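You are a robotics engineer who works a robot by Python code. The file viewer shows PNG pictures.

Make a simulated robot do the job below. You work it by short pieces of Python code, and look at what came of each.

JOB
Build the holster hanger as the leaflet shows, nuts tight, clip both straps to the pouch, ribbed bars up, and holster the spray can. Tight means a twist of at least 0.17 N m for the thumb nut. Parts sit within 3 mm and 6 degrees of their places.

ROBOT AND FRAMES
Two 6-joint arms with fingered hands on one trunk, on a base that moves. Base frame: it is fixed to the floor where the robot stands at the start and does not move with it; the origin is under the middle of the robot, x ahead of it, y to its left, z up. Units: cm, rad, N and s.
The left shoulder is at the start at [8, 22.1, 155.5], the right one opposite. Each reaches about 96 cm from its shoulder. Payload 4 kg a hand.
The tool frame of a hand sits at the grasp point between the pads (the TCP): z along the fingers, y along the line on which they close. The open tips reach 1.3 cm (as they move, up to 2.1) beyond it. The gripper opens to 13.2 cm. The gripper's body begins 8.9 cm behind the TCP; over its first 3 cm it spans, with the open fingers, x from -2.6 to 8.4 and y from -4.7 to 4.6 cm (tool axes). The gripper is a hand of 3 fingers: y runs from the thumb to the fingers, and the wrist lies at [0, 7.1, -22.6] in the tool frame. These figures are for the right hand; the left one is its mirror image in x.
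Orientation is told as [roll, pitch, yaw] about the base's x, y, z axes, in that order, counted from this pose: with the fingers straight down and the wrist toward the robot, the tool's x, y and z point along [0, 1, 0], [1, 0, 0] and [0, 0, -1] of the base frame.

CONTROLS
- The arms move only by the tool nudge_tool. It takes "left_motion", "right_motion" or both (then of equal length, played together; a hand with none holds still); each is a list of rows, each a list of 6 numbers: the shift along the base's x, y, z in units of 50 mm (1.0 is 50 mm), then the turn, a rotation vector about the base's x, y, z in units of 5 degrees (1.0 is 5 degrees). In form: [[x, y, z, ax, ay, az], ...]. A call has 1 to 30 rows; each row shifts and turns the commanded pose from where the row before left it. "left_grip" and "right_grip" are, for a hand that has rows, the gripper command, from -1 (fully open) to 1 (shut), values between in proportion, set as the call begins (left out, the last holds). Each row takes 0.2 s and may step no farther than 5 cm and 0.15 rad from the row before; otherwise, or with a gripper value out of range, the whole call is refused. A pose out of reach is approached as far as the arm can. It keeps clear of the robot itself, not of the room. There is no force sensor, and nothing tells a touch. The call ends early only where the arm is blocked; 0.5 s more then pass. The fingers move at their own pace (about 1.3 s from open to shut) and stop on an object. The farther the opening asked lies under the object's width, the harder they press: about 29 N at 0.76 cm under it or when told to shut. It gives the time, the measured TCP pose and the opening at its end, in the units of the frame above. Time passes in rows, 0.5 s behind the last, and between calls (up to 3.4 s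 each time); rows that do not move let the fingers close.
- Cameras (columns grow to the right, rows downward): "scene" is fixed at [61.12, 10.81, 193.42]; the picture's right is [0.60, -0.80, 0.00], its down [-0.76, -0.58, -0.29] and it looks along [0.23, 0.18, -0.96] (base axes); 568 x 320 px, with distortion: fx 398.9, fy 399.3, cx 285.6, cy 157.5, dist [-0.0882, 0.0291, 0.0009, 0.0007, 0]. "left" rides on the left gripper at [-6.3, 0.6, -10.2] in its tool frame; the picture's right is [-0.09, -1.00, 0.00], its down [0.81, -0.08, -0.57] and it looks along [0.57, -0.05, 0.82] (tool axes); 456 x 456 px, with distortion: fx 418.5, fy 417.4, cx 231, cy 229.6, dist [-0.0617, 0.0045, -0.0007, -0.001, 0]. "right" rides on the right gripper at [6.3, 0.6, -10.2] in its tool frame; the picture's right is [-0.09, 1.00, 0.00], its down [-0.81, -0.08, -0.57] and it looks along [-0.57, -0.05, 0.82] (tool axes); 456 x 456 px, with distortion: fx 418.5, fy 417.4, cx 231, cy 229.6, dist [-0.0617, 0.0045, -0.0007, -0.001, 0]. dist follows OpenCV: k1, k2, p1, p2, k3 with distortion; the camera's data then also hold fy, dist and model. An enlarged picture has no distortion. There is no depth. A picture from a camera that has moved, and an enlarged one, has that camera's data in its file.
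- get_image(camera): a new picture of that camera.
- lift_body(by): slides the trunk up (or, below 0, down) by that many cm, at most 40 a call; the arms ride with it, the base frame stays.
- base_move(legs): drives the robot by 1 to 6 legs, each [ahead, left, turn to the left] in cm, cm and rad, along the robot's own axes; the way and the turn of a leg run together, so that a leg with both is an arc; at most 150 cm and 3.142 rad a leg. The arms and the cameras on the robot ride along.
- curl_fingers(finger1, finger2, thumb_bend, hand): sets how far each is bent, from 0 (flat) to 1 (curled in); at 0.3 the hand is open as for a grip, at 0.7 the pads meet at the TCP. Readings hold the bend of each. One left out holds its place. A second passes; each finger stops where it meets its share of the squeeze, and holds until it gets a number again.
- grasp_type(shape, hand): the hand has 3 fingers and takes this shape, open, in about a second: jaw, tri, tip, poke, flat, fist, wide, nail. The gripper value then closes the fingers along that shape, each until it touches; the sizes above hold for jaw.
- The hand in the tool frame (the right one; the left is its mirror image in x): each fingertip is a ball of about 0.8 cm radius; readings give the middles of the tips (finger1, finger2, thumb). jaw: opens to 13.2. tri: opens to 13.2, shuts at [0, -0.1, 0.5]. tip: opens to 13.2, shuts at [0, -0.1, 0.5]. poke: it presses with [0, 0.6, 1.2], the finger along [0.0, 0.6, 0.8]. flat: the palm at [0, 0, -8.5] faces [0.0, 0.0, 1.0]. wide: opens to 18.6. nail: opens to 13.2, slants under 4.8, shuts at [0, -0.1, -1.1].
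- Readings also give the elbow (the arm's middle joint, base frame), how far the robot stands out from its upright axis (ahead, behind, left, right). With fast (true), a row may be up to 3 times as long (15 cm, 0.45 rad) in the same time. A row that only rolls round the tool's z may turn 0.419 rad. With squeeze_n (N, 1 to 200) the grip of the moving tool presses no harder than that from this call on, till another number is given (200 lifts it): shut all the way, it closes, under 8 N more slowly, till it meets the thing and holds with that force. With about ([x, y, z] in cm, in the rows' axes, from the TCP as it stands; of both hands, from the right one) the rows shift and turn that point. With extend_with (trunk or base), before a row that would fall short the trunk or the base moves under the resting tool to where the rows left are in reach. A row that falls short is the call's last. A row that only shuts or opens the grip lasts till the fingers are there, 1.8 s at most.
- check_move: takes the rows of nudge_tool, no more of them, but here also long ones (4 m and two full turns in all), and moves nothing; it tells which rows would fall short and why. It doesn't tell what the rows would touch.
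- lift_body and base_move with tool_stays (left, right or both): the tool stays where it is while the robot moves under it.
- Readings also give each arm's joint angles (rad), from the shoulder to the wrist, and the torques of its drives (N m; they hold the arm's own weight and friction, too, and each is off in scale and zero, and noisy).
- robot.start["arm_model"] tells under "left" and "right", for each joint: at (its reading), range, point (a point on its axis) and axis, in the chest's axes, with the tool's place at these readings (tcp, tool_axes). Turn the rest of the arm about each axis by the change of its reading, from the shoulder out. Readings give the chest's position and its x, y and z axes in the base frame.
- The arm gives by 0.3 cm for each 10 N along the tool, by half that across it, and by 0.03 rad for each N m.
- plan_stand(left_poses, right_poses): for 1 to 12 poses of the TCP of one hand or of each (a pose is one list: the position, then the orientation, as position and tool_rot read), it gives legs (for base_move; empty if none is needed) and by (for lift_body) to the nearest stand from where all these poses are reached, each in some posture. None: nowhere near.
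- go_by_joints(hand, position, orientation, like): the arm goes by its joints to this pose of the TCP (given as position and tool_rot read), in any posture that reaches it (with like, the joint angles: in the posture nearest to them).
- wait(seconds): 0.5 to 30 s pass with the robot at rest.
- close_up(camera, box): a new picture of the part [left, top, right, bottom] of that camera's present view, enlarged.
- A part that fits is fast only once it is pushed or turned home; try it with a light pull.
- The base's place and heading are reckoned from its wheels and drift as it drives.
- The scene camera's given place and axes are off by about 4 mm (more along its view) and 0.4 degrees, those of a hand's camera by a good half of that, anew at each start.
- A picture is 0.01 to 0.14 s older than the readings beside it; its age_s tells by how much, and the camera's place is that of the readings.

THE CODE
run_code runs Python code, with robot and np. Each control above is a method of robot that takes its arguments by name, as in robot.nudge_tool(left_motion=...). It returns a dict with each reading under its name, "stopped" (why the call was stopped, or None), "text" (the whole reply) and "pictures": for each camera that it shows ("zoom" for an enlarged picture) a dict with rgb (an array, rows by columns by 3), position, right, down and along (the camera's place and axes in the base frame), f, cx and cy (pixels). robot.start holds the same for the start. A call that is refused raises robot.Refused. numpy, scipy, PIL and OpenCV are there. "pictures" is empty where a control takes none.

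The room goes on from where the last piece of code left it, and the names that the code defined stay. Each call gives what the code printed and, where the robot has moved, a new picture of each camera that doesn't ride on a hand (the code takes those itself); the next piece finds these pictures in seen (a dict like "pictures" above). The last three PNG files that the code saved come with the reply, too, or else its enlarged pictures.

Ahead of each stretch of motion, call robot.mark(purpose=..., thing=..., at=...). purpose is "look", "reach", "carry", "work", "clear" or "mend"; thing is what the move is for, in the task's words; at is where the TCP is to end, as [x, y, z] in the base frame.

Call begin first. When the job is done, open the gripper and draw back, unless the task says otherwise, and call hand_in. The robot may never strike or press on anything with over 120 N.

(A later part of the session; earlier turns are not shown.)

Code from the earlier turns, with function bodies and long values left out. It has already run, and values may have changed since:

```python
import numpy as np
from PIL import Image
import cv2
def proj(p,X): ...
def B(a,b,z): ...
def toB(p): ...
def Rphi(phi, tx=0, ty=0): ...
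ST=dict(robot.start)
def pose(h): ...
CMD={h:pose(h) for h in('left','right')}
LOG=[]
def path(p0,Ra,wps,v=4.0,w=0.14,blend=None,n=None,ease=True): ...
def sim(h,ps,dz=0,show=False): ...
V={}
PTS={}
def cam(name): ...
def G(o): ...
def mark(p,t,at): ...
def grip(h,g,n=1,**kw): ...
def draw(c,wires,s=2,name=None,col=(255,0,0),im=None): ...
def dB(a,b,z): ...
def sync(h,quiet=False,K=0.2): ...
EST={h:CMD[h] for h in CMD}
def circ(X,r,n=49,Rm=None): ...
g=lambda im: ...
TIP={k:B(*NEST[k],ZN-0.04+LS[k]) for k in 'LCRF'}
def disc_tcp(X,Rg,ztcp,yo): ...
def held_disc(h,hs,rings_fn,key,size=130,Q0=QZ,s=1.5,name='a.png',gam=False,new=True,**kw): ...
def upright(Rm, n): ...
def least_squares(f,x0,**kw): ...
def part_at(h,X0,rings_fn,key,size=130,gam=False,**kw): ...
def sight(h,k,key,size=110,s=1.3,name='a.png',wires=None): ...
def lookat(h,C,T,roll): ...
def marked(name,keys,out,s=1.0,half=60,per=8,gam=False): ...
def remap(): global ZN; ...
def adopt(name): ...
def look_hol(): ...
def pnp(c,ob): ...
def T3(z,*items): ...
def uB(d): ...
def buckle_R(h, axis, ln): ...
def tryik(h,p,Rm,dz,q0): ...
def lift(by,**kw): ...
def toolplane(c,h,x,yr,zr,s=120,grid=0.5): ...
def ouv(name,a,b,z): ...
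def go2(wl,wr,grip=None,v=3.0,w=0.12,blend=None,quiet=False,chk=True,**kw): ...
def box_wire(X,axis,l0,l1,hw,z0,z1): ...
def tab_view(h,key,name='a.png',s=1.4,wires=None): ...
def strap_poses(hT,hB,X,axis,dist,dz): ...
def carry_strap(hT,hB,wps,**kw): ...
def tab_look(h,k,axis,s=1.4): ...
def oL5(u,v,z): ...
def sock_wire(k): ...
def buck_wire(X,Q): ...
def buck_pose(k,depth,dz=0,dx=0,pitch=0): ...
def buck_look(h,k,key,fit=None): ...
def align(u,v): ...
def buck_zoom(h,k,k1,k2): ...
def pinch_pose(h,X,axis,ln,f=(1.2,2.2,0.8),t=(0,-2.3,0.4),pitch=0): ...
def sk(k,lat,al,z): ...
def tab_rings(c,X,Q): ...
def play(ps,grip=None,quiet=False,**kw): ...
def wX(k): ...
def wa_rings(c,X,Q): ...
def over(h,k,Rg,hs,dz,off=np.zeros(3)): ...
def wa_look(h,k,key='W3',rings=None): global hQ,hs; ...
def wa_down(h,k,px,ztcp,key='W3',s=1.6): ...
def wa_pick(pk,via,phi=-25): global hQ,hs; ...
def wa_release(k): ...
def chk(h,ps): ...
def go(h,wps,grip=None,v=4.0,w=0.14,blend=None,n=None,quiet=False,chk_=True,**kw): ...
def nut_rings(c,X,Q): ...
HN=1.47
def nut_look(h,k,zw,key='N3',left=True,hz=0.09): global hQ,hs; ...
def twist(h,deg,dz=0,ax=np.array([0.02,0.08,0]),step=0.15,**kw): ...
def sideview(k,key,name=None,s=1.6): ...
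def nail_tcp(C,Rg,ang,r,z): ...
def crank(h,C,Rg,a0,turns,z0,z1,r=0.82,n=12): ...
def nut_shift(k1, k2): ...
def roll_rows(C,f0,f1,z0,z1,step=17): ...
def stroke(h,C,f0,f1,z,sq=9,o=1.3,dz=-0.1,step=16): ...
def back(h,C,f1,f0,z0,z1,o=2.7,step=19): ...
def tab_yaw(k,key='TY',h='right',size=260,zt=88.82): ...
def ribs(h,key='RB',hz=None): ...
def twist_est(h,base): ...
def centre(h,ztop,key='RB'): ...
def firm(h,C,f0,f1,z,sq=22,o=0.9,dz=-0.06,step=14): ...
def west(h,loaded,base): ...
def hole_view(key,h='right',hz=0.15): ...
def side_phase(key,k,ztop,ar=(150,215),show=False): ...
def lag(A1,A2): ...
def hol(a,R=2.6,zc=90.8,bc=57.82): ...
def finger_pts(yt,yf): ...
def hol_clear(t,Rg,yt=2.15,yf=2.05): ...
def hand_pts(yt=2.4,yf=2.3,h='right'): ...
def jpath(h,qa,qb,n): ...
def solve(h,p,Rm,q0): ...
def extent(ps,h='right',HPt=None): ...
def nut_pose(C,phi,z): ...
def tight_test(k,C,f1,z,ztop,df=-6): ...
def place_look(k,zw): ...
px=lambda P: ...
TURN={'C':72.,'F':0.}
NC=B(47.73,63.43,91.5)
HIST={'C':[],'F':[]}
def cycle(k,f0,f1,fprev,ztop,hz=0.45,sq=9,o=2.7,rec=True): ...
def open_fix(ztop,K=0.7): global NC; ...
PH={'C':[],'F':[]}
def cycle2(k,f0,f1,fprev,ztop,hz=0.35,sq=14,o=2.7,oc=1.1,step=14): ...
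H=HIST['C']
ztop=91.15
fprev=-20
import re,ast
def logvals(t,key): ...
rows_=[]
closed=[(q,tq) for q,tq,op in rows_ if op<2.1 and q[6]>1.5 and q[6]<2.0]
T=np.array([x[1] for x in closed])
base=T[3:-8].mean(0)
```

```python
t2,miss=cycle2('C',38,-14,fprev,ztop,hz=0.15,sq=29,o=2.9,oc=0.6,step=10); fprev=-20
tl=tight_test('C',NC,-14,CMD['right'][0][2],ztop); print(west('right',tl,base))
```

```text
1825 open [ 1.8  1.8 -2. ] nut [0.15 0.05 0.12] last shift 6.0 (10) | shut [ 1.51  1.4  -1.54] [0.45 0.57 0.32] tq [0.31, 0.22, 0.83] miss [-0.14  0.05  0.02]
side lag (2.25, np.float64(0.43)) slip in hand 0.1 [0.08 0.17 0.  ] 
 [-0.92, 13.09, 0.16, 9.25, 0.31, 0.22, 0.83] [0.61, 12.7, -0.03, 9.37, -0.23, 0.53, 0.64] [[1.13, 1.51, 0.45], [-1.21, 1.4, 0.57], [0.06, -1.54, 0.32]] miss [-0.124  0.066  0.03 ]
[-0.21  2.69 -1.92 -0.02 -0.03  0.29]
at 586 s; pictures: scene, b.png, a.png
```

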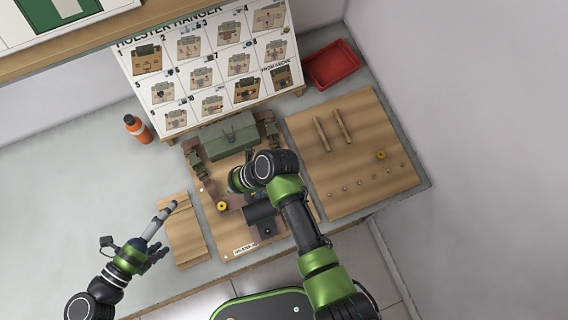

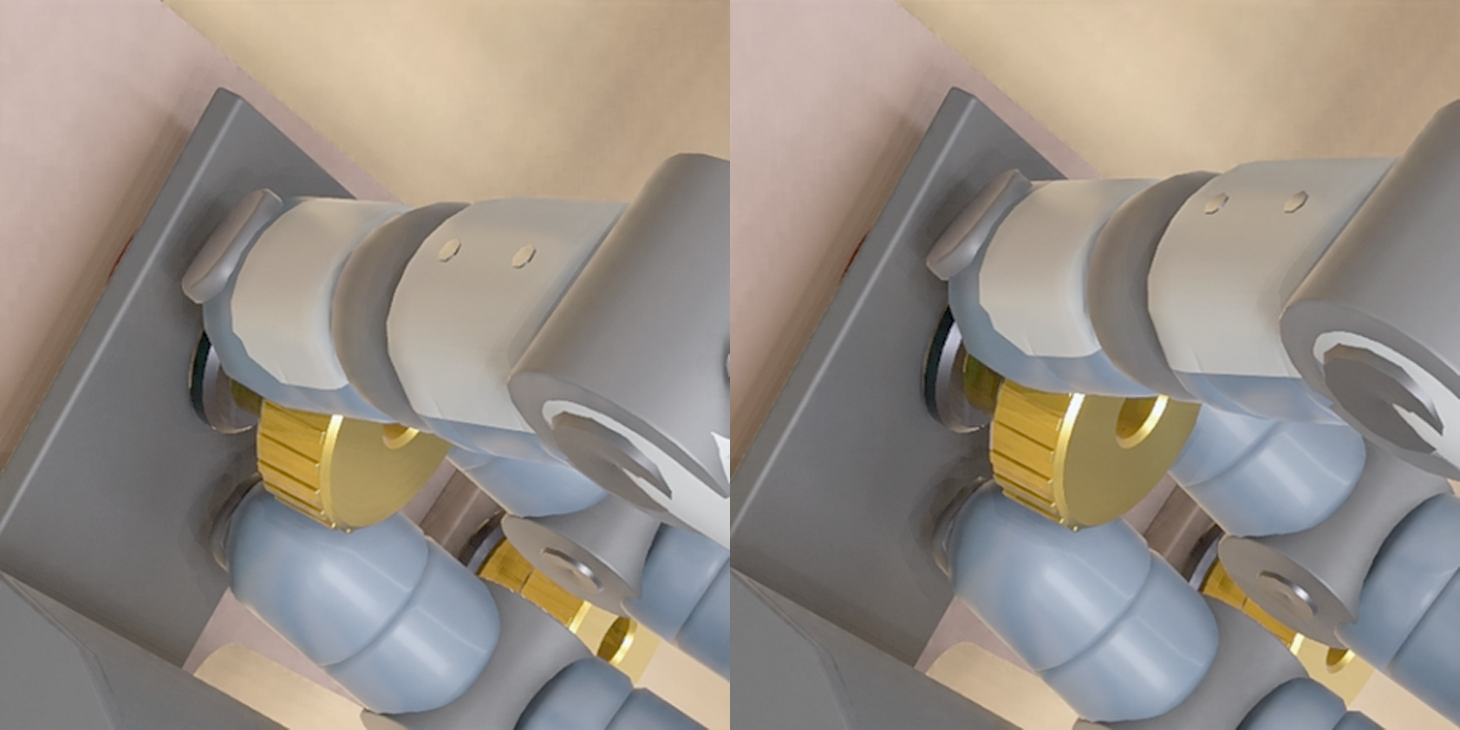

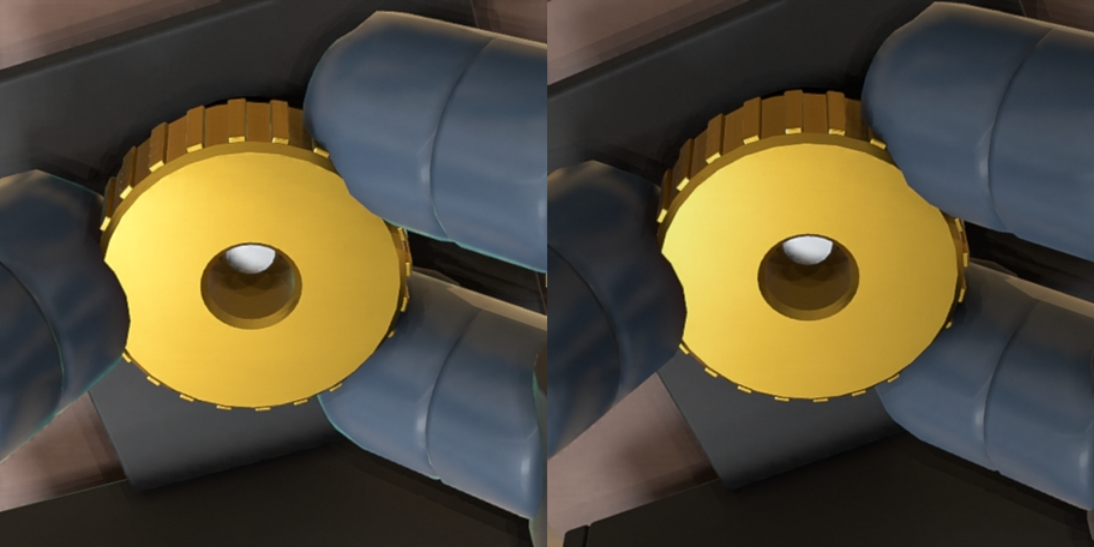

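```python
def cycle3(k,f0,f1,fprev,ztop,hz=0.15,sq=29,o=2.8,oc=0.6,step=10):
    zz=ztop+hz; t0=ST['time_s']
    play({'right':[CMD['right']]+roll_rows(NC,fprev,f0,CMD['right'][0][2],zz,20)},{'right':G(o)},quiet=True,fast=True)
    tips=np.array(ST['right_fingertips'])[:,1]; dt=ST['time_s']-t0
    X,e=open_fix(ztop); r=ribs('right','RB',hz)
    HIST[k].append((TURN[k],sideview(k,'SX'),V['RB']['rgb'].copy()))
    print('open',tips.round(1),'dt %.1f'%dt,'nut',r)
    firm('right',NC,f0,f1,zz,sq=sq,o=oc,dz=-0.03,step=step); TURN[k]+=f0-f1
    return tight_test(k,NC,f1,CMD['right'][0][2],ztop)
tl=cycle3('C',40,-14,fprev,ztop); print(west('right',tl,base))
```

```text
open [ 2.2  2.2 -2.4] dt 2.2 nut (-1.6, 0.44, array([0.07, 0.13, 0.16]))
side lag (5.0, np.float64(0.49)) slip in hand 6.0 [-0.24  0.1  -0.05] 
 [-1.38, 9.37, 0.4, 7.89, 0.25, -1.03, 1.05] [-2.14, 7.85, 0.18, 6.95, 0.53, -1.22, 1.26] [[1.21, 0.98, 0.28], [-1.18, 1.68, 0.5], [0.05, -1.47, 0.26]] miss [ 0.182  0.258 -0.   ]
[-6.56  2.69 -1.63 -0.02 -0.03  0.08]
at 591 s; pictures: scene, b.png, a.png
```

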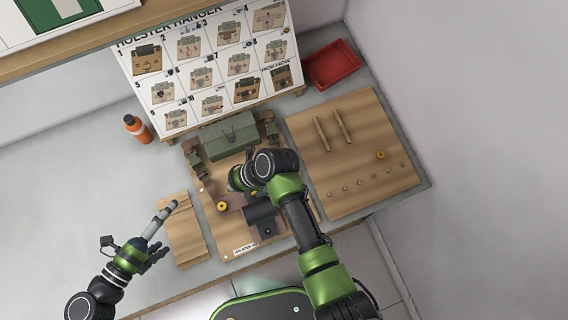

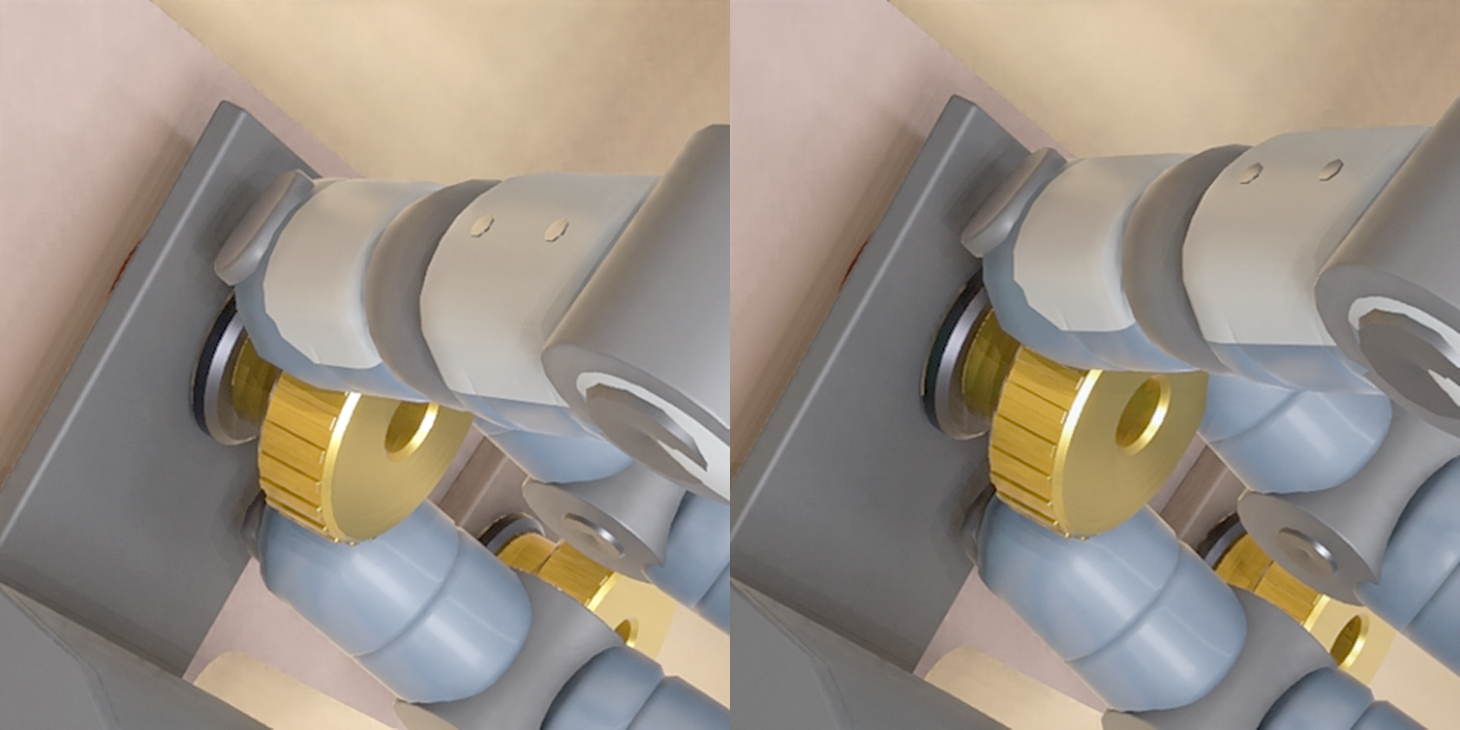

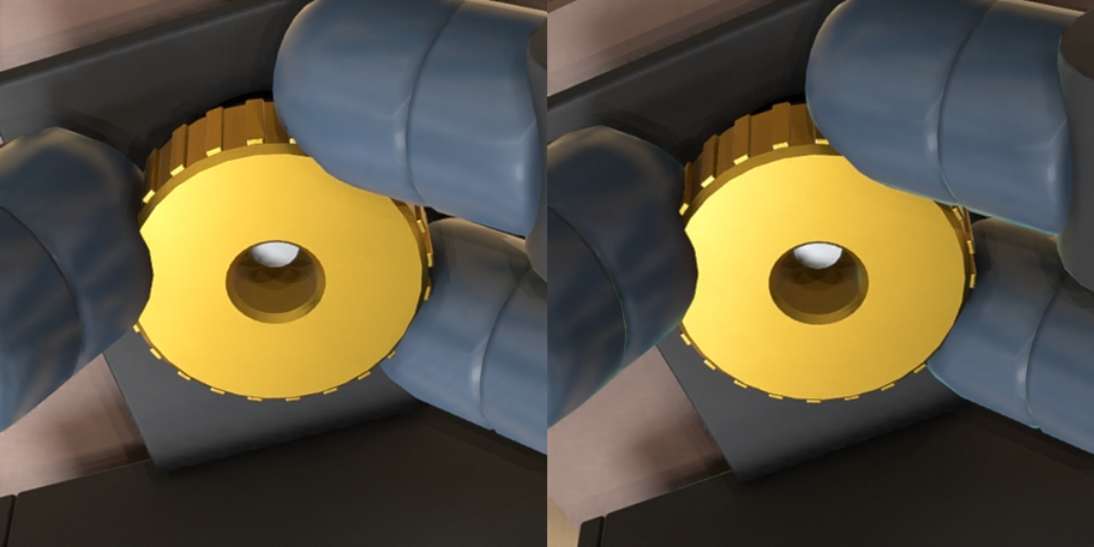

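```python
p,Rg=CMD['right']; X0=PTS['n3']+dB(0.1,0.15,-0.06); Rn=Rphi(-52); t=disc_tcp(X0,Rn,90.2,0.17)
mark('clear','thumb nut',p+[0,0,2.5])
grip('right',G(2.9),1)
wps=[(p+dB(0,0.15,2.3),Rphi(-17),1.4),(B(53,63.8,94.9),Rphi(-22)),(B(66,62,94.5),Rphi(-38)),(t+dB(-1.2,0.2,2.2),Rn),(t,Rn,1.8)]
ps=path(*CMD['right'],wps,v=4.5); print([round(hol_clear(*x,2.3,2.2),2) for x in ps[:6]],extent(ps[-3:]))
mark('reach','thumb nut',disc_tcp(X0,Rn,88.25,0.17))
go('right',wps,v=4.5,grip=G(3.2)); sync('right',K=0.4)
Xw,im=part_at('right',X0,nut_rings,'N1',size=150); print(toB(Xw))
sync('left',True,K=0); i1=sideview('C','SC8',s=1.1); Image.fromarray(np.hstack([im,i1])).save('a.png')
```

```text
open 2.78 bend [0.65, 0.62, 0.61] tips [[1.22, 1.53, 0.48], [-1.18, 2.14, 0.53], [0.04, -2.08, 0.43]]
[np.float64(0.23), np.float64(0.8), np.float64(1.44), np.float64(3.86), np.float64(5.8), np.float64(8.94)] a 78.0..94.7 b 48.5..67.1 zmin 88.9
sim right rows 13 worst 0.01 margin 0.62 jump 0.12 q [ 0.577  0.424  0.     0.857  0.73  -1.256  1.494]
right at [84.355 60.151 90.208] phi -51.6 miss [-0.052  0.038  0.038] (cam-tcp [ 0.169  0.117 -0.123] ) rot [ 0.003 -0.002  0.006] open 3.27 chest 158.69
right at [84.338 60.163 90.22 ] phi -51.6 miss [-0.042  0.031  0.031] (cam-tcp [ 0.169  0.117 -0.123] ) rot [ 0.002 -0.002  0.005] open 3.27 chest 158.69
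rings shift [-0.084 -0.056 -0.035] tilt [0. 0.] n 145 inl 1.00 [-0.001, -0.001, 0.005]
part off map by [-0.047 -0.089 -0.035]
[84.423 59.92  88.111]
at 596 s; pictures: scene, a.png
```

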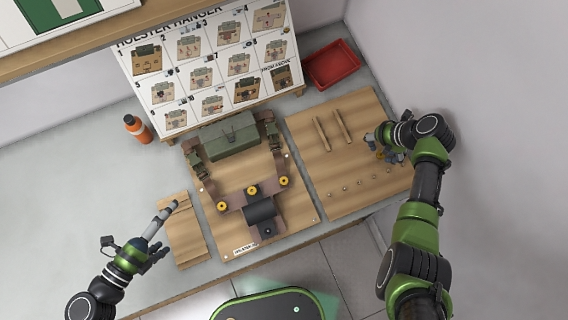

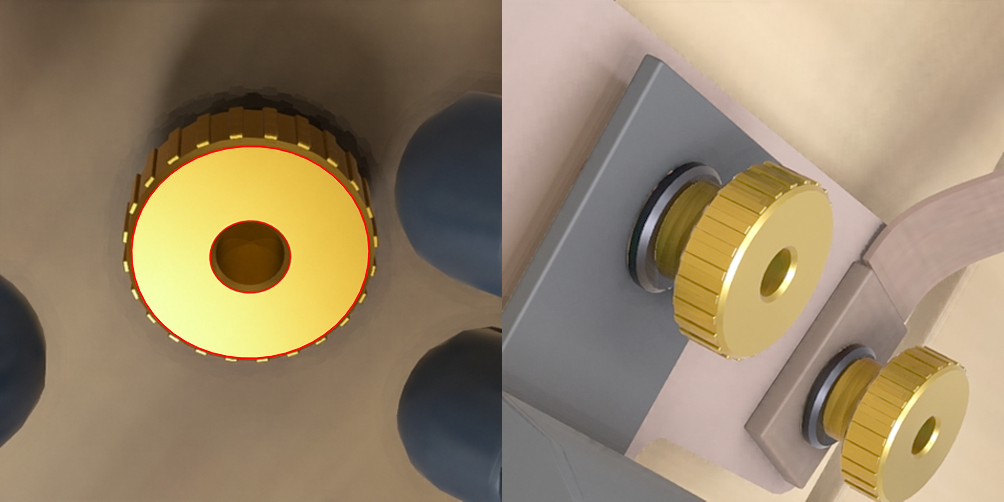

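```python
Rn=CMD['right'][1]; t=disc_tcp(Xw,Rn,88.27,0.13)
go('right',[(t+[0,0,1.0],Rn),(t,Rn)],v=0.9)
mark('carry','thumb nut',TIP['F']+[0,0,0.9])
grip('right',G(1.4),3,squeeze_n=8)
go('right',[(t+dB(-0.2,0,1.3),Rn)],v=0.7); print(ST['right_fingertips'])
hs,hQ,im2=held_disc('right',np.array([0,0.12,0.09]),nut_rings,'N2',search=0.25,size=150,s=1.6)
Rg=Rphi(24); t=over('right','F',Rg,hs,HN+0.25); p,Rm=CMD['right']
wps=[(p+dB(-4,-0.7,3.0),Rphi(-46),2.8),(B(60,53,94.3),Rphi(0)),(t+dB(1.2,-0.2,1.7),Rphi(20)),(t,Rg,1.0)]
ps=path(*CMD['right'],wps,v=4.5,w=0.145); print(len(ps),[round(float(hol_clear(*x,1.8,1.6)),1) for x in ps],extent(ps[:4])); sim('right',ps)
```

```text
right at [84.35  60.017 88.234] phi -51.6 miss [ 0.036 -0.029 -0.179] (cam-tcp [ 0.069  0.16  -0.079] ) rot [ 0.    -0.     0.003] open 3.27 chest 158.69
open 2.0 bend [0.65, 0.65, 0.64] tips [[1.25, 1.7, 0.47], [-1.16, 1.55, 0.51], [-0.02, -1.67, 0.27]]
right at [84.137 60.032 89.544] phi -51.7 miss [-0.029  0.045 -0.129] (cam-tcp [ 0.036 -0.011  0.002] ) rot [-0.    -0.     0.002] open 1.93 chest 158.69
[[1.25, 1.7, 0.47], [-1.16, 1.55, 0.51], [-0.02, -1.67, 0.27]]
rings shift [ 0.039 -0.063  0.081] tilt [ 2.274 -0.827] n 112 inl 1.00 [-0.003, -0.003, 0.004]
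in tool [0.039 0.183 0.009] normal [-0.014  0.04  -0.999]
14 [28.1, 26.1, 23.2, 19.4, 15.6, 12.0, 8.7, 6.3, 4.3, 3.0, 1.5, 1.2, 0.8, 0.6] a 70.1..93.9 b 47.8..66.8 zmin 88.8
sim right rows 14 worst 0.01 margin 0.20 jump 0.13 q [-0.176 -0.013  0.     1.512  0.642 -1.783  1.195]
at 600 s; pictures: scene, a.png
```

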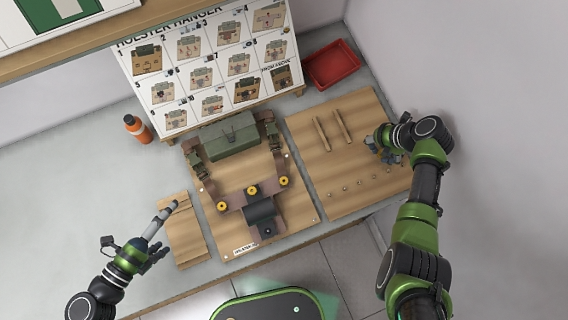

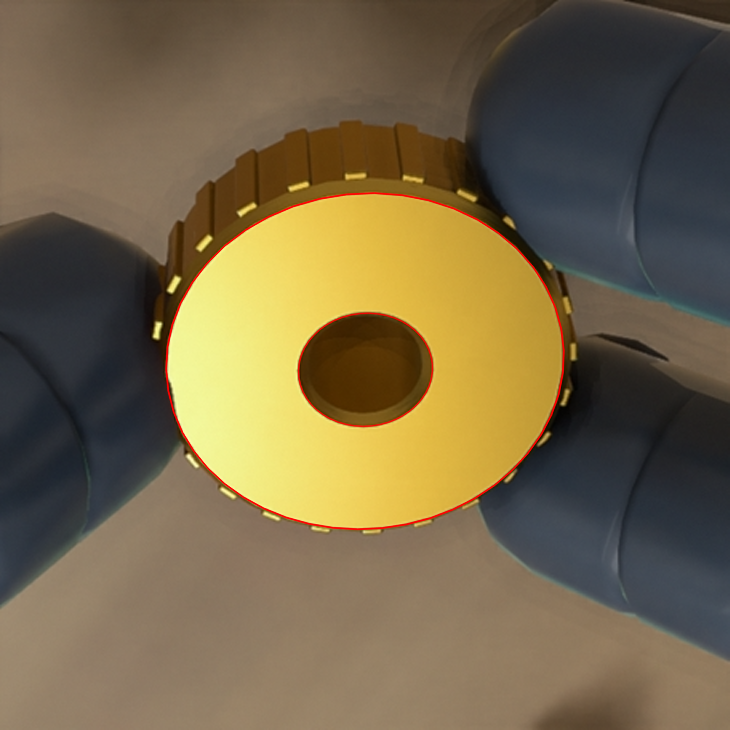

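```python
nrm=np.array([-0.008,0.03,-0.999]); nrm/=np.linalg.norm(nrm)
Rg=upright(Rphi(24),nrm); t=over('right','F',Rg,hs,HN+0.25)
wps=[(p+dB(-4,-0.7,3.0),Rphi(-46),2.8),(B(60,53,94.3),Rphi(0)),(t+dB(1.2,-0.2,1.7),upright(Rphi(20),nrm)),(t,Rg,1.0)]
go('right',wps,v=4.5,w=0.145); sync('right',K=0.3)
p,Rm=EST['right']; hs,hQ,im2=held_disc('right',hs,nut_rings,'N2',search=0.2,size=150,s=1.6,name=None); print('tilt',toB(Rm@hQ[:,2]))
place_look('F',89.62)
c=cam('SC1'); X=p+Rm@hs; px=lambda P:(proj(c,P)+.5)*1.6-.5; print(px(X),'per b',px(X+dB(0,0.1,0))-px(X))
```

```text
sim right rows 14 worst 0.01 margin 0.21 jump 0.13 q [-0.195 -0.017  0.     1.522  0.616 -1.772  1.213]
right at [47.639 52.1   92.419] phi 24.3 miss [ 0.009 -0.012 -0.035] (cam-tcp [ 0.111  0.154 -0.019] ) rot [ 0.001 -0.002  0.004] open 1.84 chest 158.58
right at [47.641 52.097 92.41 ] phi 24.3 miss [ 0.007 -0.009 -0.028] (cam-tcp [ 0.111  0.154 -0.019] ) rot [ 0.    -0.001  0.003] open 1.84 chest 158.58
rings shift [0.062 0.092 0.074] tilt [ 0.925 -1.637] n 103 inl 0.93 [0.0, 0.0, 0.0]
in tool [ 0.101  0.091 -0.065] normal [-0.029  0.016 -0.999]
tilt [-0.006 -0.025  1.   ]
nut top [47.68  52.226 92.478] tip [47.789 52.212 90.702] [[1.16, 1.65, 0.42], [-1.13, 1.47, 0.53], [0.02, -1.68, 0.39]]
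[513.1   470.492] per b [ 5.385 -9.538]
at 603 s; pictures: scene, b.png
```

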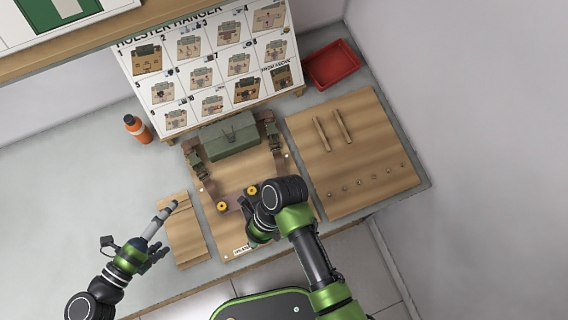

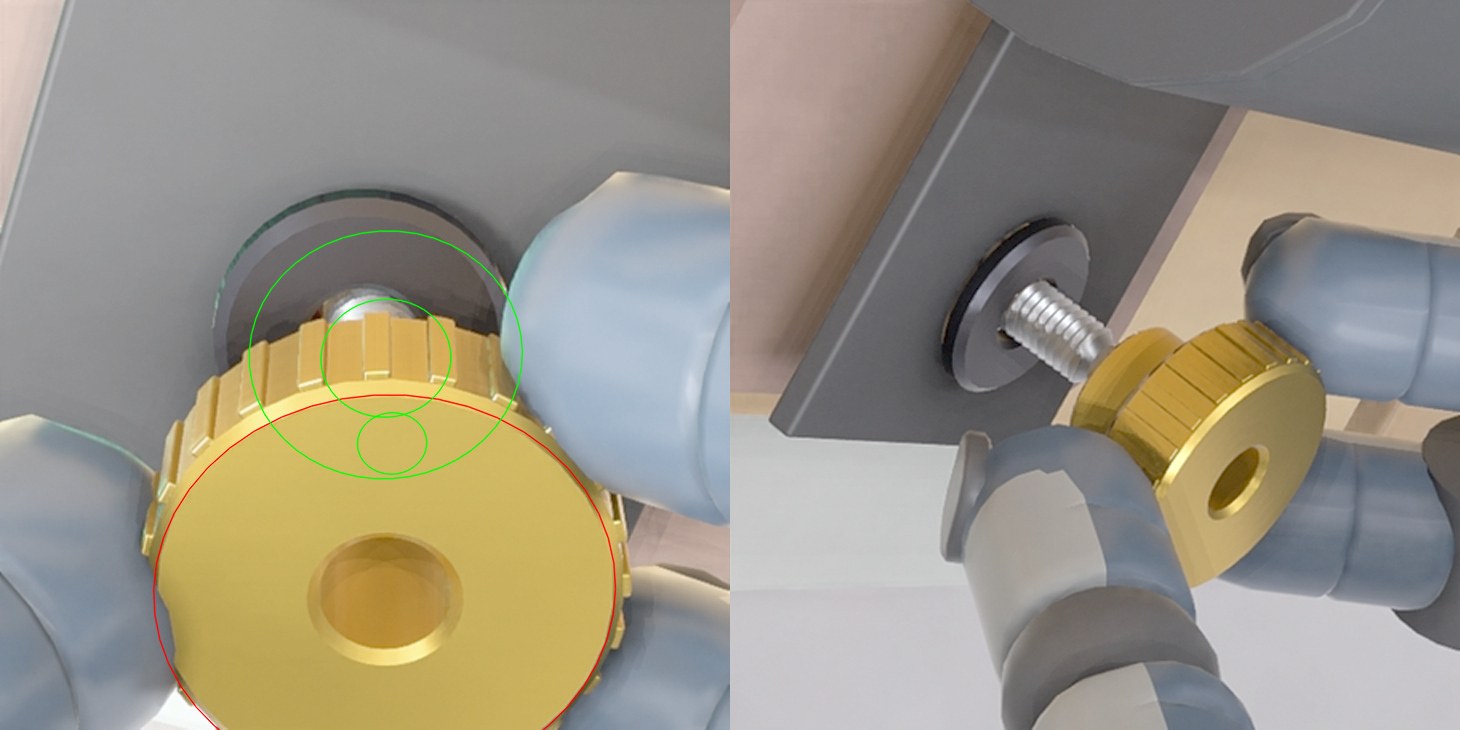

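```python
off=np.array([1239-730,482])-px(X); print(off)
c2=dict(c,cx=c['cx']+off[0]/1.6,cy=c['cy']+off[1]/1.6,rgb=g(c['rgb']))
W=[circ(X,1.185),circ(X,0.4),circ(X-[0,0,1.47],0.68)]+[circ(X-[0,0,d],0.32) for d in (1.9,2.2,2.85)]+[circ(X-[0,0,2.85],0.9)]
draw(c2,W,s=2.4,name='a.png');
```

```text
[-4.1   11.508]
at 603 s; pictures: a.png
```

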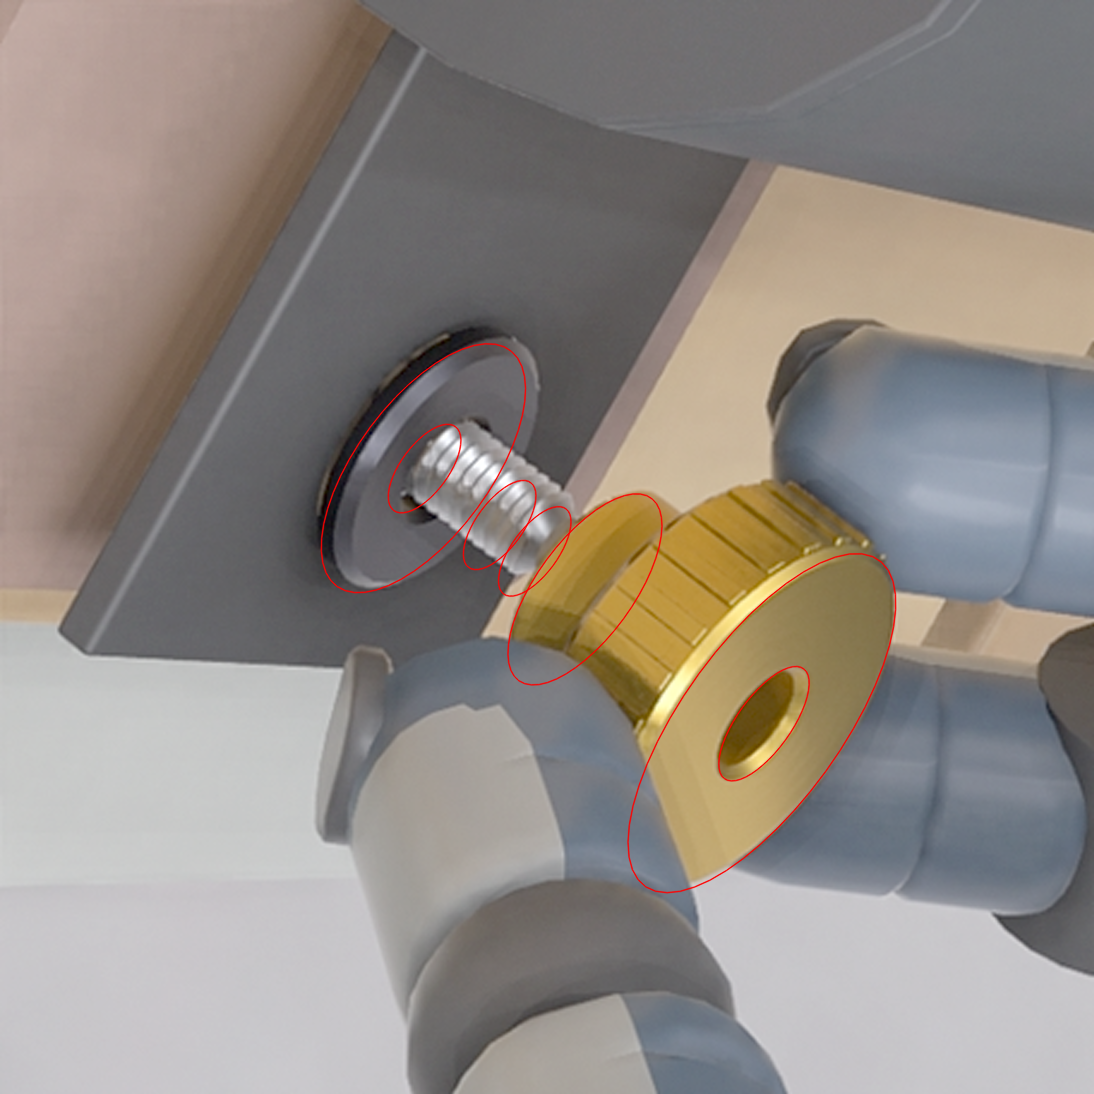

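```python
p,Rg=CMD['right']; t=p+dB(0.04,0.05,-0.98)
mark('carry','thumb nut',t)
go('right',[(p+dB(0.04,0.05,-0.2),Rg),(t,Rg)],v=0.3,blend=0); print(ST['right_joint torques'],ST['right_fingertips'])
i1=sideview('F','SC2')
p,Rm=EST['right']; hs,hQ,im2=held_disc('right',hs,nut_rings,'N2',search=0.15,size=150,s=1.6,name=None); print(toB(p+Rm@hs),'tilt',toB(Rm@hQ[:,2]))
Image.fromarray(np.hstack([i1,im2])).save('b.png')
```

```text
right at [47.7   52.153 91.465] phi 24.3 miss [0.096 0.031 0.174] (cam-tcp [-0.088  0.005  0.048] ) rot [0.    0.    0.003] open 1.65 chest 158.58
[-0.56, 7.18, 0.1, 8.27, 0.03, -0.21, 0.55] [[1.14, 1.42, 0.45], [-1.18, 1.28, 0.44], [-0.04, -1.67, 0.28]]
rings shift [ 0.053 -0.03   0.074] tilt [ 4.084 -2.366] n 100 inl 0.92 [-0.0, -0.0, 0.001]
in tool [ 0.154  0.121 -0.139] normal [-0.041  0.071 -0.997]
[47.743 52.342 91.607] tilt [ 0.051 -0.014  0.999]
at 604 s; pictures: scene, b.png
```

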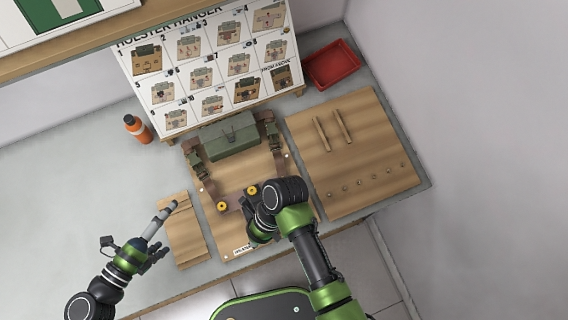

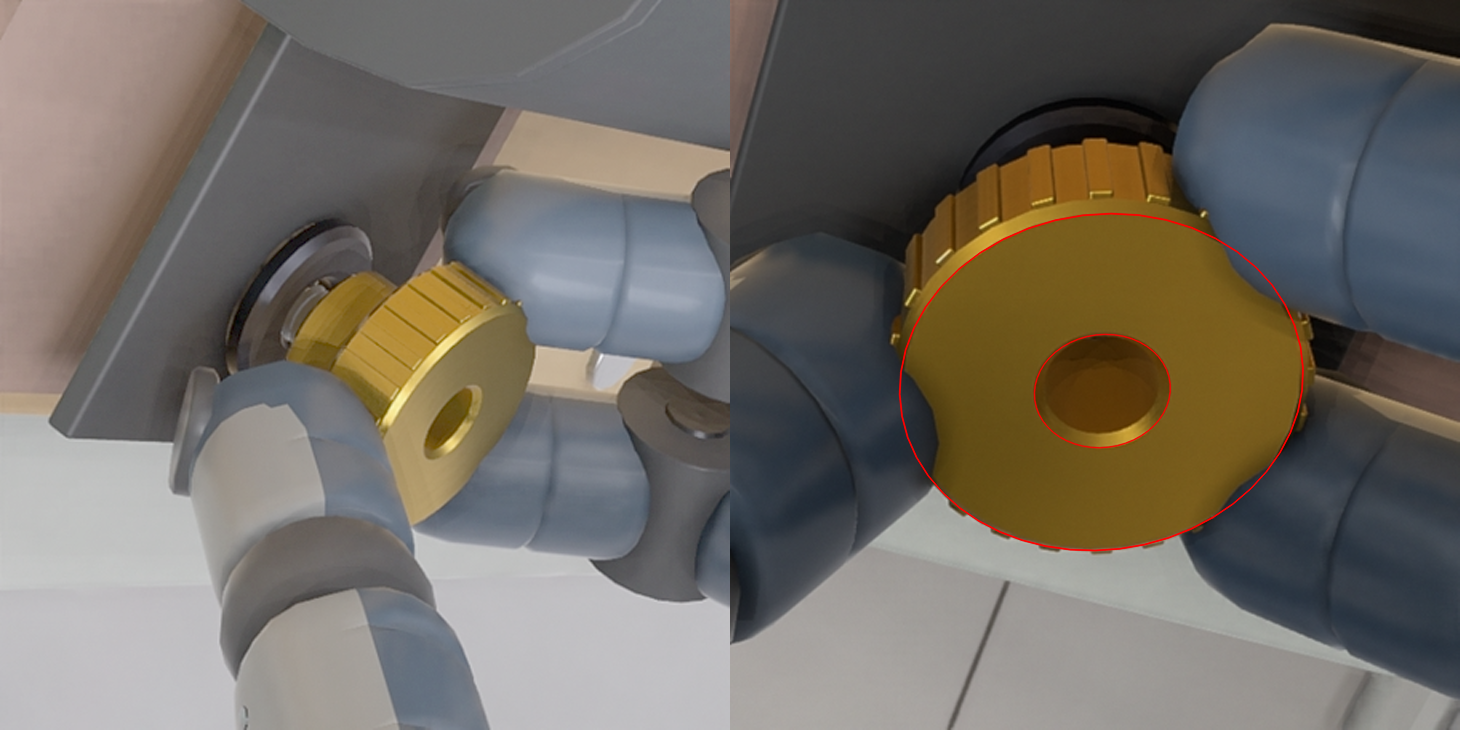

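```python
NC=B(47.76,52.26,91.55); p,Rg=CMD['right']
for zz in (91.4,91.6,91.9):
    print(zz,[(f,round(float(hol_clear(*nut_pose(NC,f,zz),2.15,2.05)),2)) for f in(-55,-50,-45,-40,20,25,30)])
mark('work','thumb nut',nut_pose(NC,-47,91.5)[0])
play({'right':roll_rows(NC,24,-47,p[2]+0.02,p[2]-0.03,12)},quiet=True,fast=True); TURN['F']=71
print(ST['right_fingertips'],ST['right_joint torques'],toB(pose('right')[0]-CMD['right'][0]))
i1=sideview('F','SC3'); X=centre('right',91.55); print(X); Image.fromarray(np.hstack([i1,cv2.resize(V['RB']['rgb'],i1.shape[:2])])).save('a.png')
ztop=91.52; fprev=-47
for i in range(2):
    t2,miss=cycle('F',26,-51,fprev,ztop,hz=0.44); fprev=-51; ztop-=0.02
    if abs(t2[0,1]-t2[1,1])>0.4 or np.linalg.norm(miss)>0.5: print('check'); break
H=HIST['F']; Image.fromarray(np.hstack([H[0][1],cv2.resize(H[0][2],i1.shape[:2])])).save('b.png')
```

```text
91.4 [(-55, -0.33), (-50, -0.17), (-45, 0.01), (-40, 0.21), (20, 0.04), (25, -0.15), (30, -0.33)]
91.6 [(-55, -0.22), (-50, -0.06), (-45, 0.11), (-40, 0.3), (20, 0.12), (25, -0.06), (30, -0.23)]
91.9 [(-55, -0.05), (-50, 0.1), (-45, 0.26), (-40, 0.44), (20, 0.26), (25, 0.09), (30, -0.07)]
[[1.14, 1.42, 0.45], [-1.18, 1.28, 0.44], [-0.04, -1.67, 0.28]] [-1.35, 4.04, -0.1, 8.96, 0.08, 0.42, 0.51] [-0.09  -0.117  0.155]
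[ 0.173  0.098 -0.115]
 148 open [ 2.   1.9 -2.1] nut [0.05 0.01] ez -0.02 | shut [ 1.57  1.45 -1.68] tq [0.17, 0.58, 0.37] miss [-0.02  0.02  0.05]
 225 open [ 2.1  2.1 -2.3] nut [0.07 0.11] ez -0.07 | shut [ 1.46  1.6  -1.76] tq [0.31, 0.46, 0.4] miss [0.09 0.07 0.01]
at 613 s; pictures: scene, a.png, b.png
```

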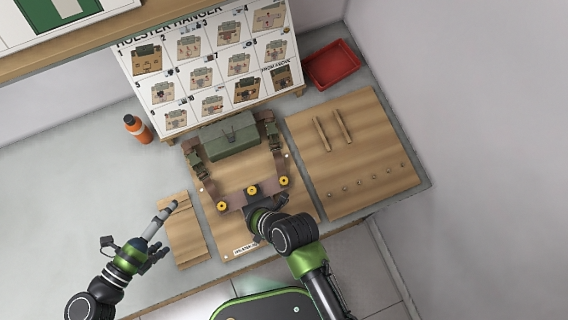

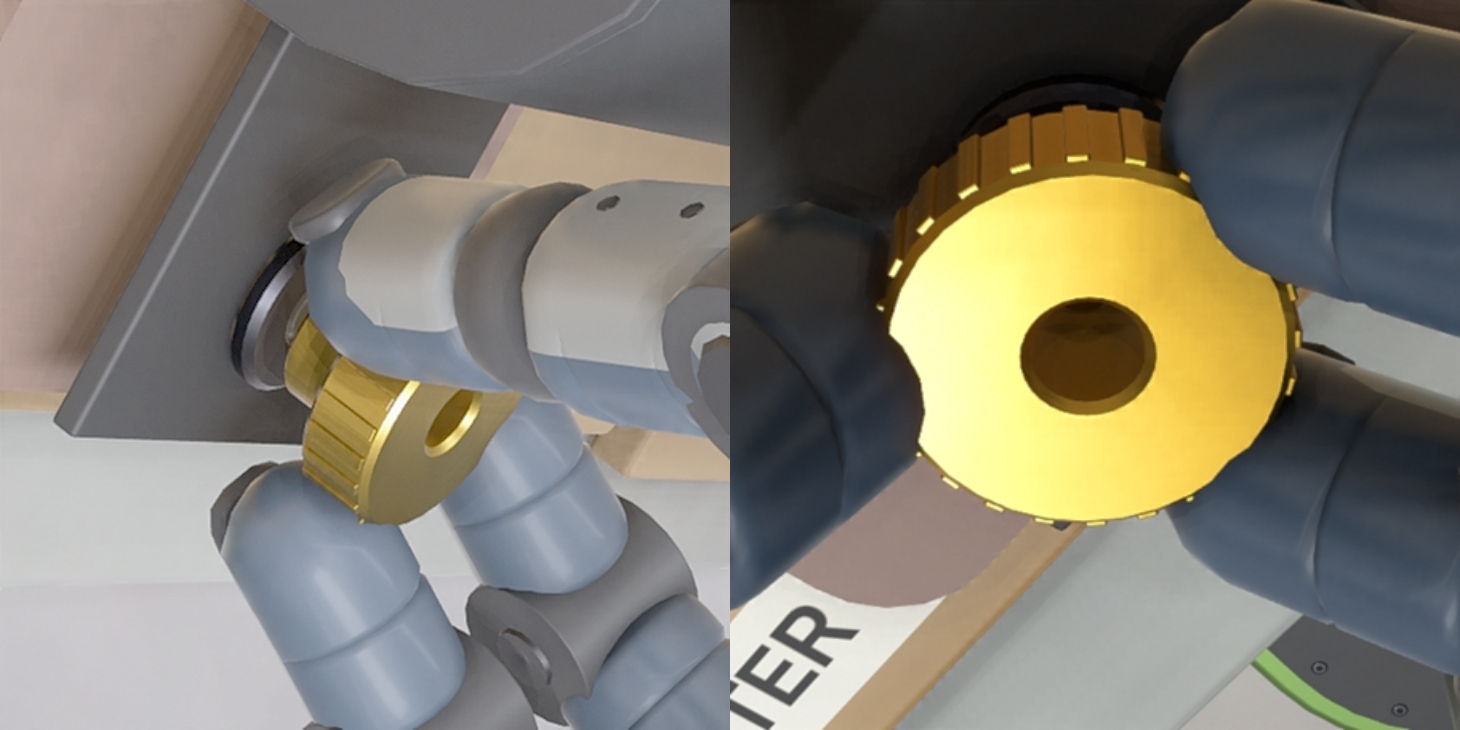

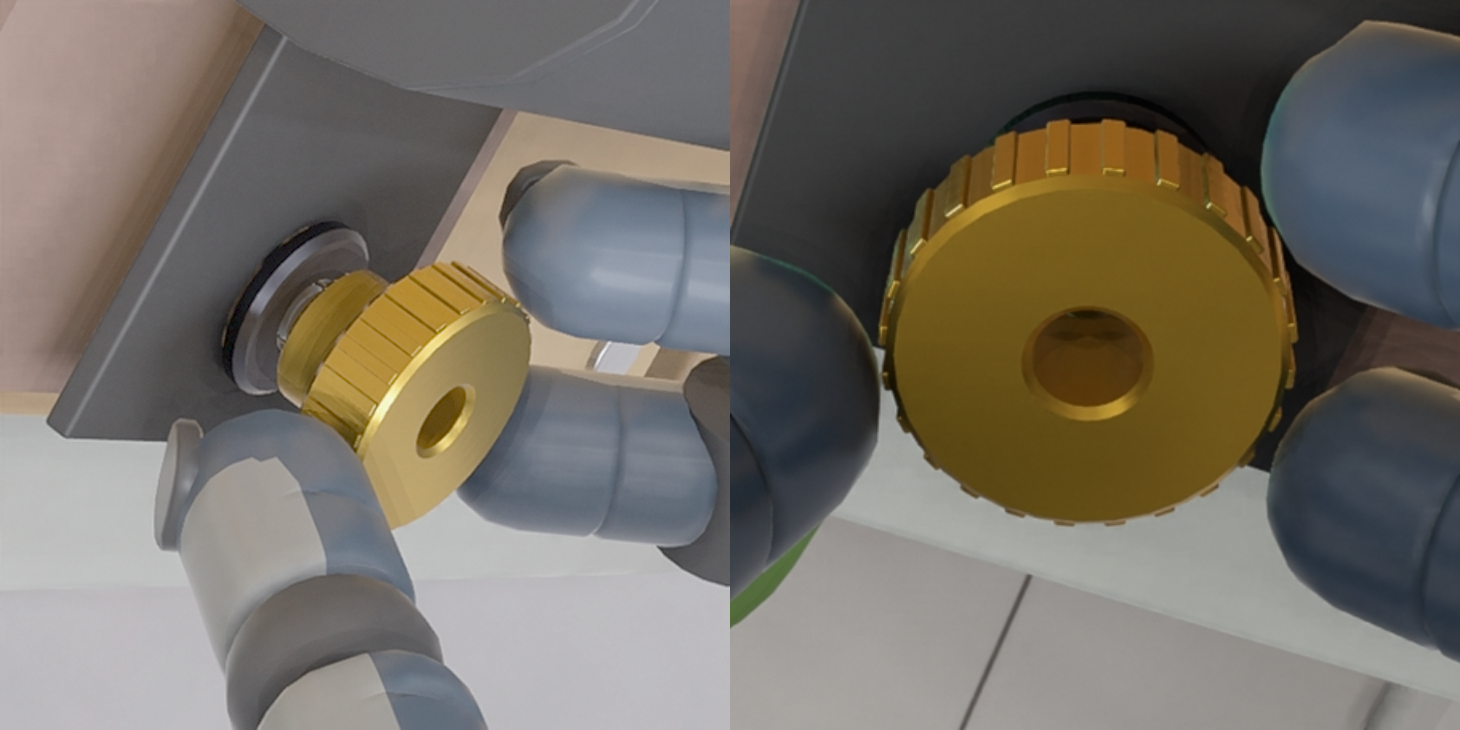

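```python
for i in range(7):
    t2,miss=cycle('F',26,-51,fprev,ztop,hz=0.44); fprev=-51; ztop-=0.02
    if abs(t2[0,1]-t2[1,1])>0.4 or np.linalg.norm(miss)>0.5: print('check'); break
H=HIST['F']; Image.fromarray(np.hstack([H[1][1],H[-1][1]])).save('b.png'); Image.fromarray(cv2.resize(g(np.hstack([H[1][2],H[-1][2]])),None,fx=1.3,fy=1.3)).save('a.png'); print(ztop)
```

```text
302 open [ 2.1  2.  -2.3] nut [-0.05  0.05] ez 0.05 | shut [ 1.57  1.47 -1.75] tq [0.39, 0.57, 0.49] miss [ 0.06 -0.15  0.04]
 379 open [ 2.2  2.1 -2.2] nut [0.06 0.08] ez 0.03 | shut [ 1.6   1.52 -1.69] tq [0.35, 0.48, 0.42] miss [ 0.11 -0.04 -0.12]
 456 open [ 2.1  2.2 -2.2] nut [0.12 0.12] ez -0.09 | shut [ 1.45  1.58 -1.81] tq [0.38, 0.65, 0.43] miss [ 0.12 -0.1  -0.05]
 533 open [ 2.1  2.  -2.2] nut [-0.01  0.07] ez -0.05 | shut [ 1.6   1.62 -1.64] tq [0.32, 0.6, 0.46] miss [0.06 0.02 0.05]
 610 open [ 2.1  2.1 -2.2] nut [-0.09  0.1 ] ez 0.04 | shut [ 1.6   1.5  -1.66] tq [0.31, 0.58, 0.53] miss [ 0.01 -0.12  0.01]
 687 open [ 2.2  2.1 -2.2] nut [0.04 0.06] ez -0.07 | shut [ 1.63  1.56 -1.56] tq [0.42, 0.49, 0.49] miss [ 0.18 -0.09  0.04]
 764 open [ 2.2  2.2 -2.2] nut [0.1  0.13] ez -0.03 | shut [ 1.58  1.6  -1.68] tq [0.31, 0.58, 0.52] miss [ 0.08 -0.08  0.19]
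91.34000000000003
at 637 s; pictures: scene, b.png, a.png
```

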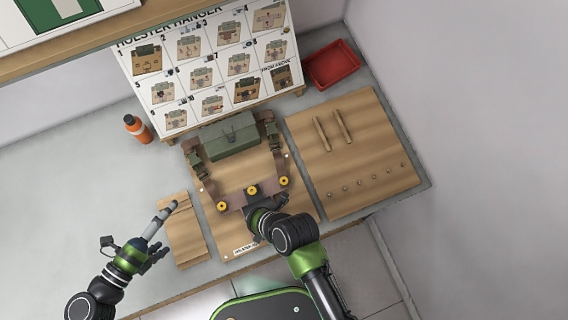

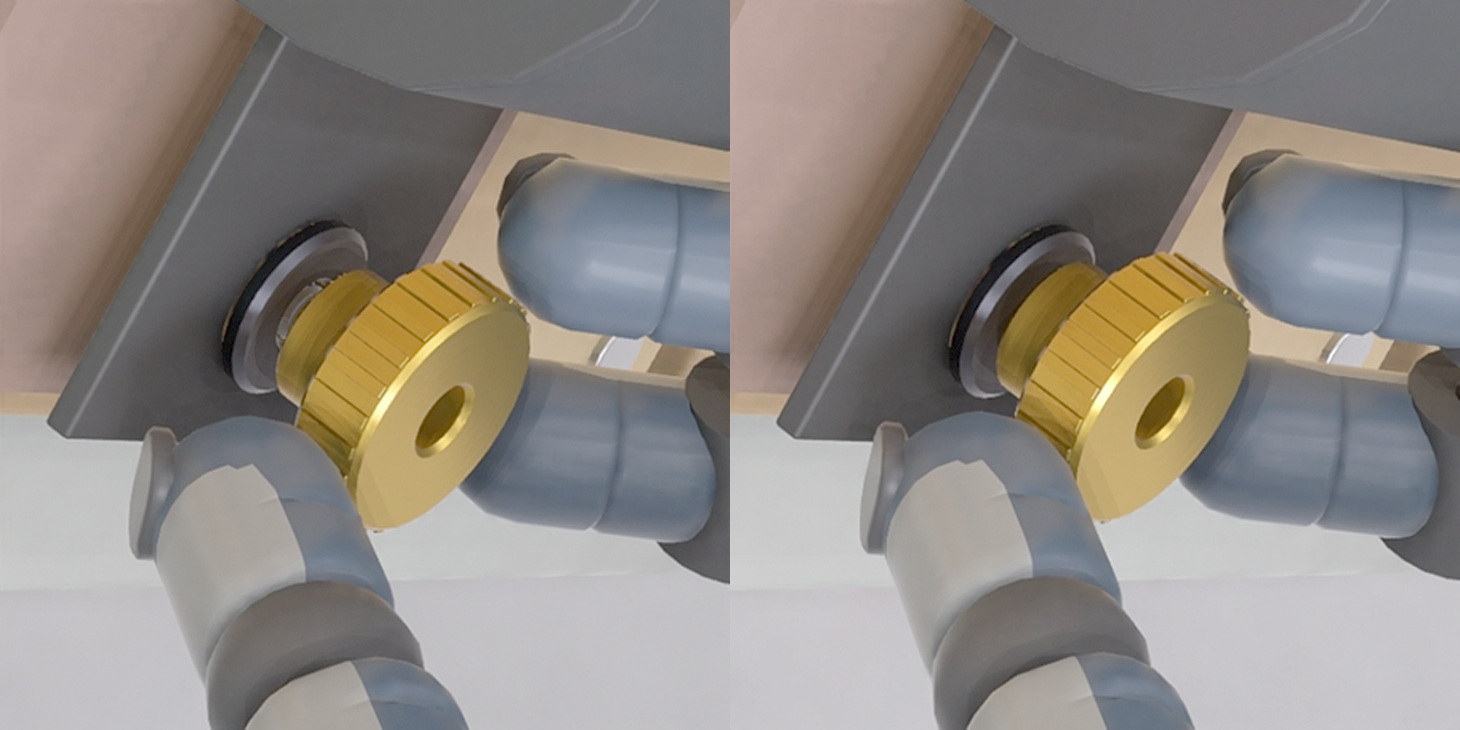

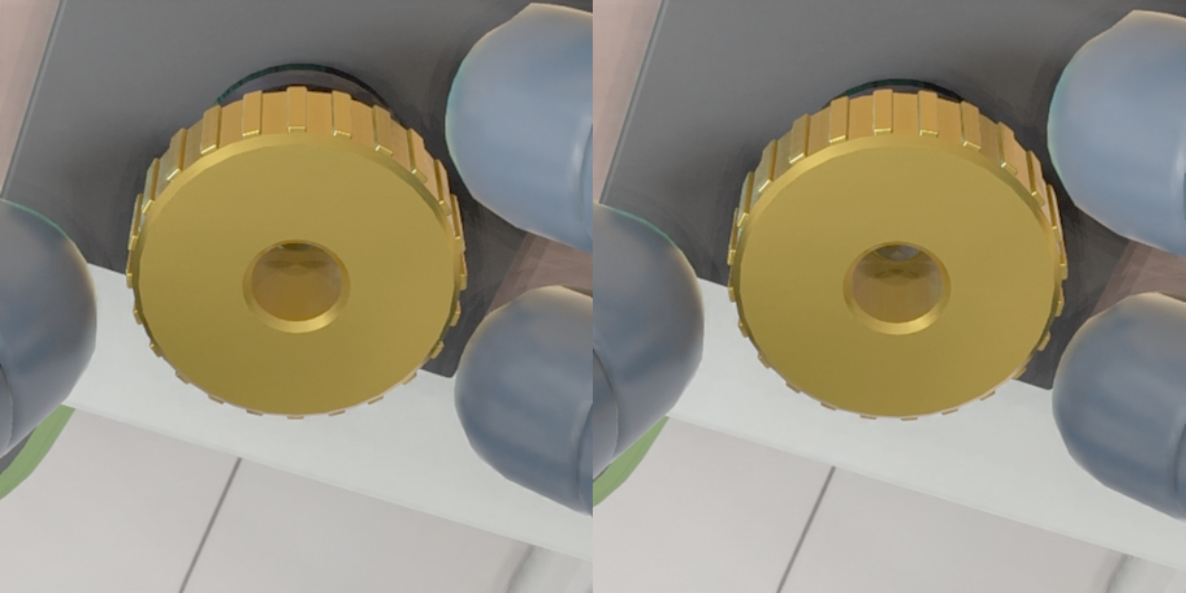

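```python
for i in range(9):
    t2,miss=cycle('F',25,-50,fprev,ztop,hz=0.44); fprev=-50; ztop-=0.018
    if abs(t2[0,1]-t2[1,1])>0.4 or np.linalg.norm(miss)>0.5: print('check'); break
H=HIST['F']; Image.fromarray(np.hstack([H[-4][1],H[-1][1]])).save('b.png'); print(ztop)
```

```text
839 open [ 2.2  2.1 -2.2] nut [-0.02  0.11] ez -0.05 | shut [ 1.66  1.58 -1.67] tq [0.24, 0.35, 0.47] miss [-0.07  0.01  0.03]
 914 open [ 2.2  2.1 -2.2] nut [0.   0.03] ez -0.05 | shut [ 1.55  1.54 -1.65] tq [0.44, 0.66, 0.53] miss [ 0.   -0.09  0.1 ]
 989 open [ 2.1  2.1 -2.1] nut [-0.05  0.08] ez 0.01 | shut [ 1.4   1.67 -1.73] tq [0.16, 0.26, 0.61] miss [ 0.03 -0.11  0.1 ]
1064 open [ 2.2  2.1 -2.2] nut [0.06 0.13] ez -0.07 | shut [ 1.48  1.46 -1.71] tq [0.44, 0.41, 0.47] miss [-0.06 -0.06 -0.02]
1139 open [ 2.2  2.2 -2.2] nut [0.08 0.07] ez -0.02 | shut [ 1.6   1.61 -1.75] tq [0.18, 0.55, 0.58] miss [ 0.07 -0.04  0.12]
1214 open [ 2.1  2.1 -2.2] nut [0.02 0.08] ez 0.05 | shut [ 1.57  1.5  -1.74] tq [0.38, 0.46, 0.64] miss [ 0.09 -0.17  0.17]
1289 open [ 2.2  2.1 -2.2] nut [0.06 0.11] ez 0.09 | shut [ 1.53  1.66 -1.72] tq [-0.02, 0.27, 0.47] miss [-0.11  0.05  0.02]
1364 open [ 2.1  2.1 -2.2] nut [0.04 0.08] ez 0.05 | shut [ 1.61  1.55 -1.68] tq [0.32, 0.48, 0.53] miss [-0.09  0.09 -0.03]
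1439 open [ 2.1  2.  -2.1] nut [-0.02  0.1 ] ez 0.04 | shut [ 1.59  1.61 -1.67] tq [0.1, 0.22, 0.48] miss [-0.06  0.2  -0.11]
91.17800000000003
at 668 s; pictures: scene, b.png
```

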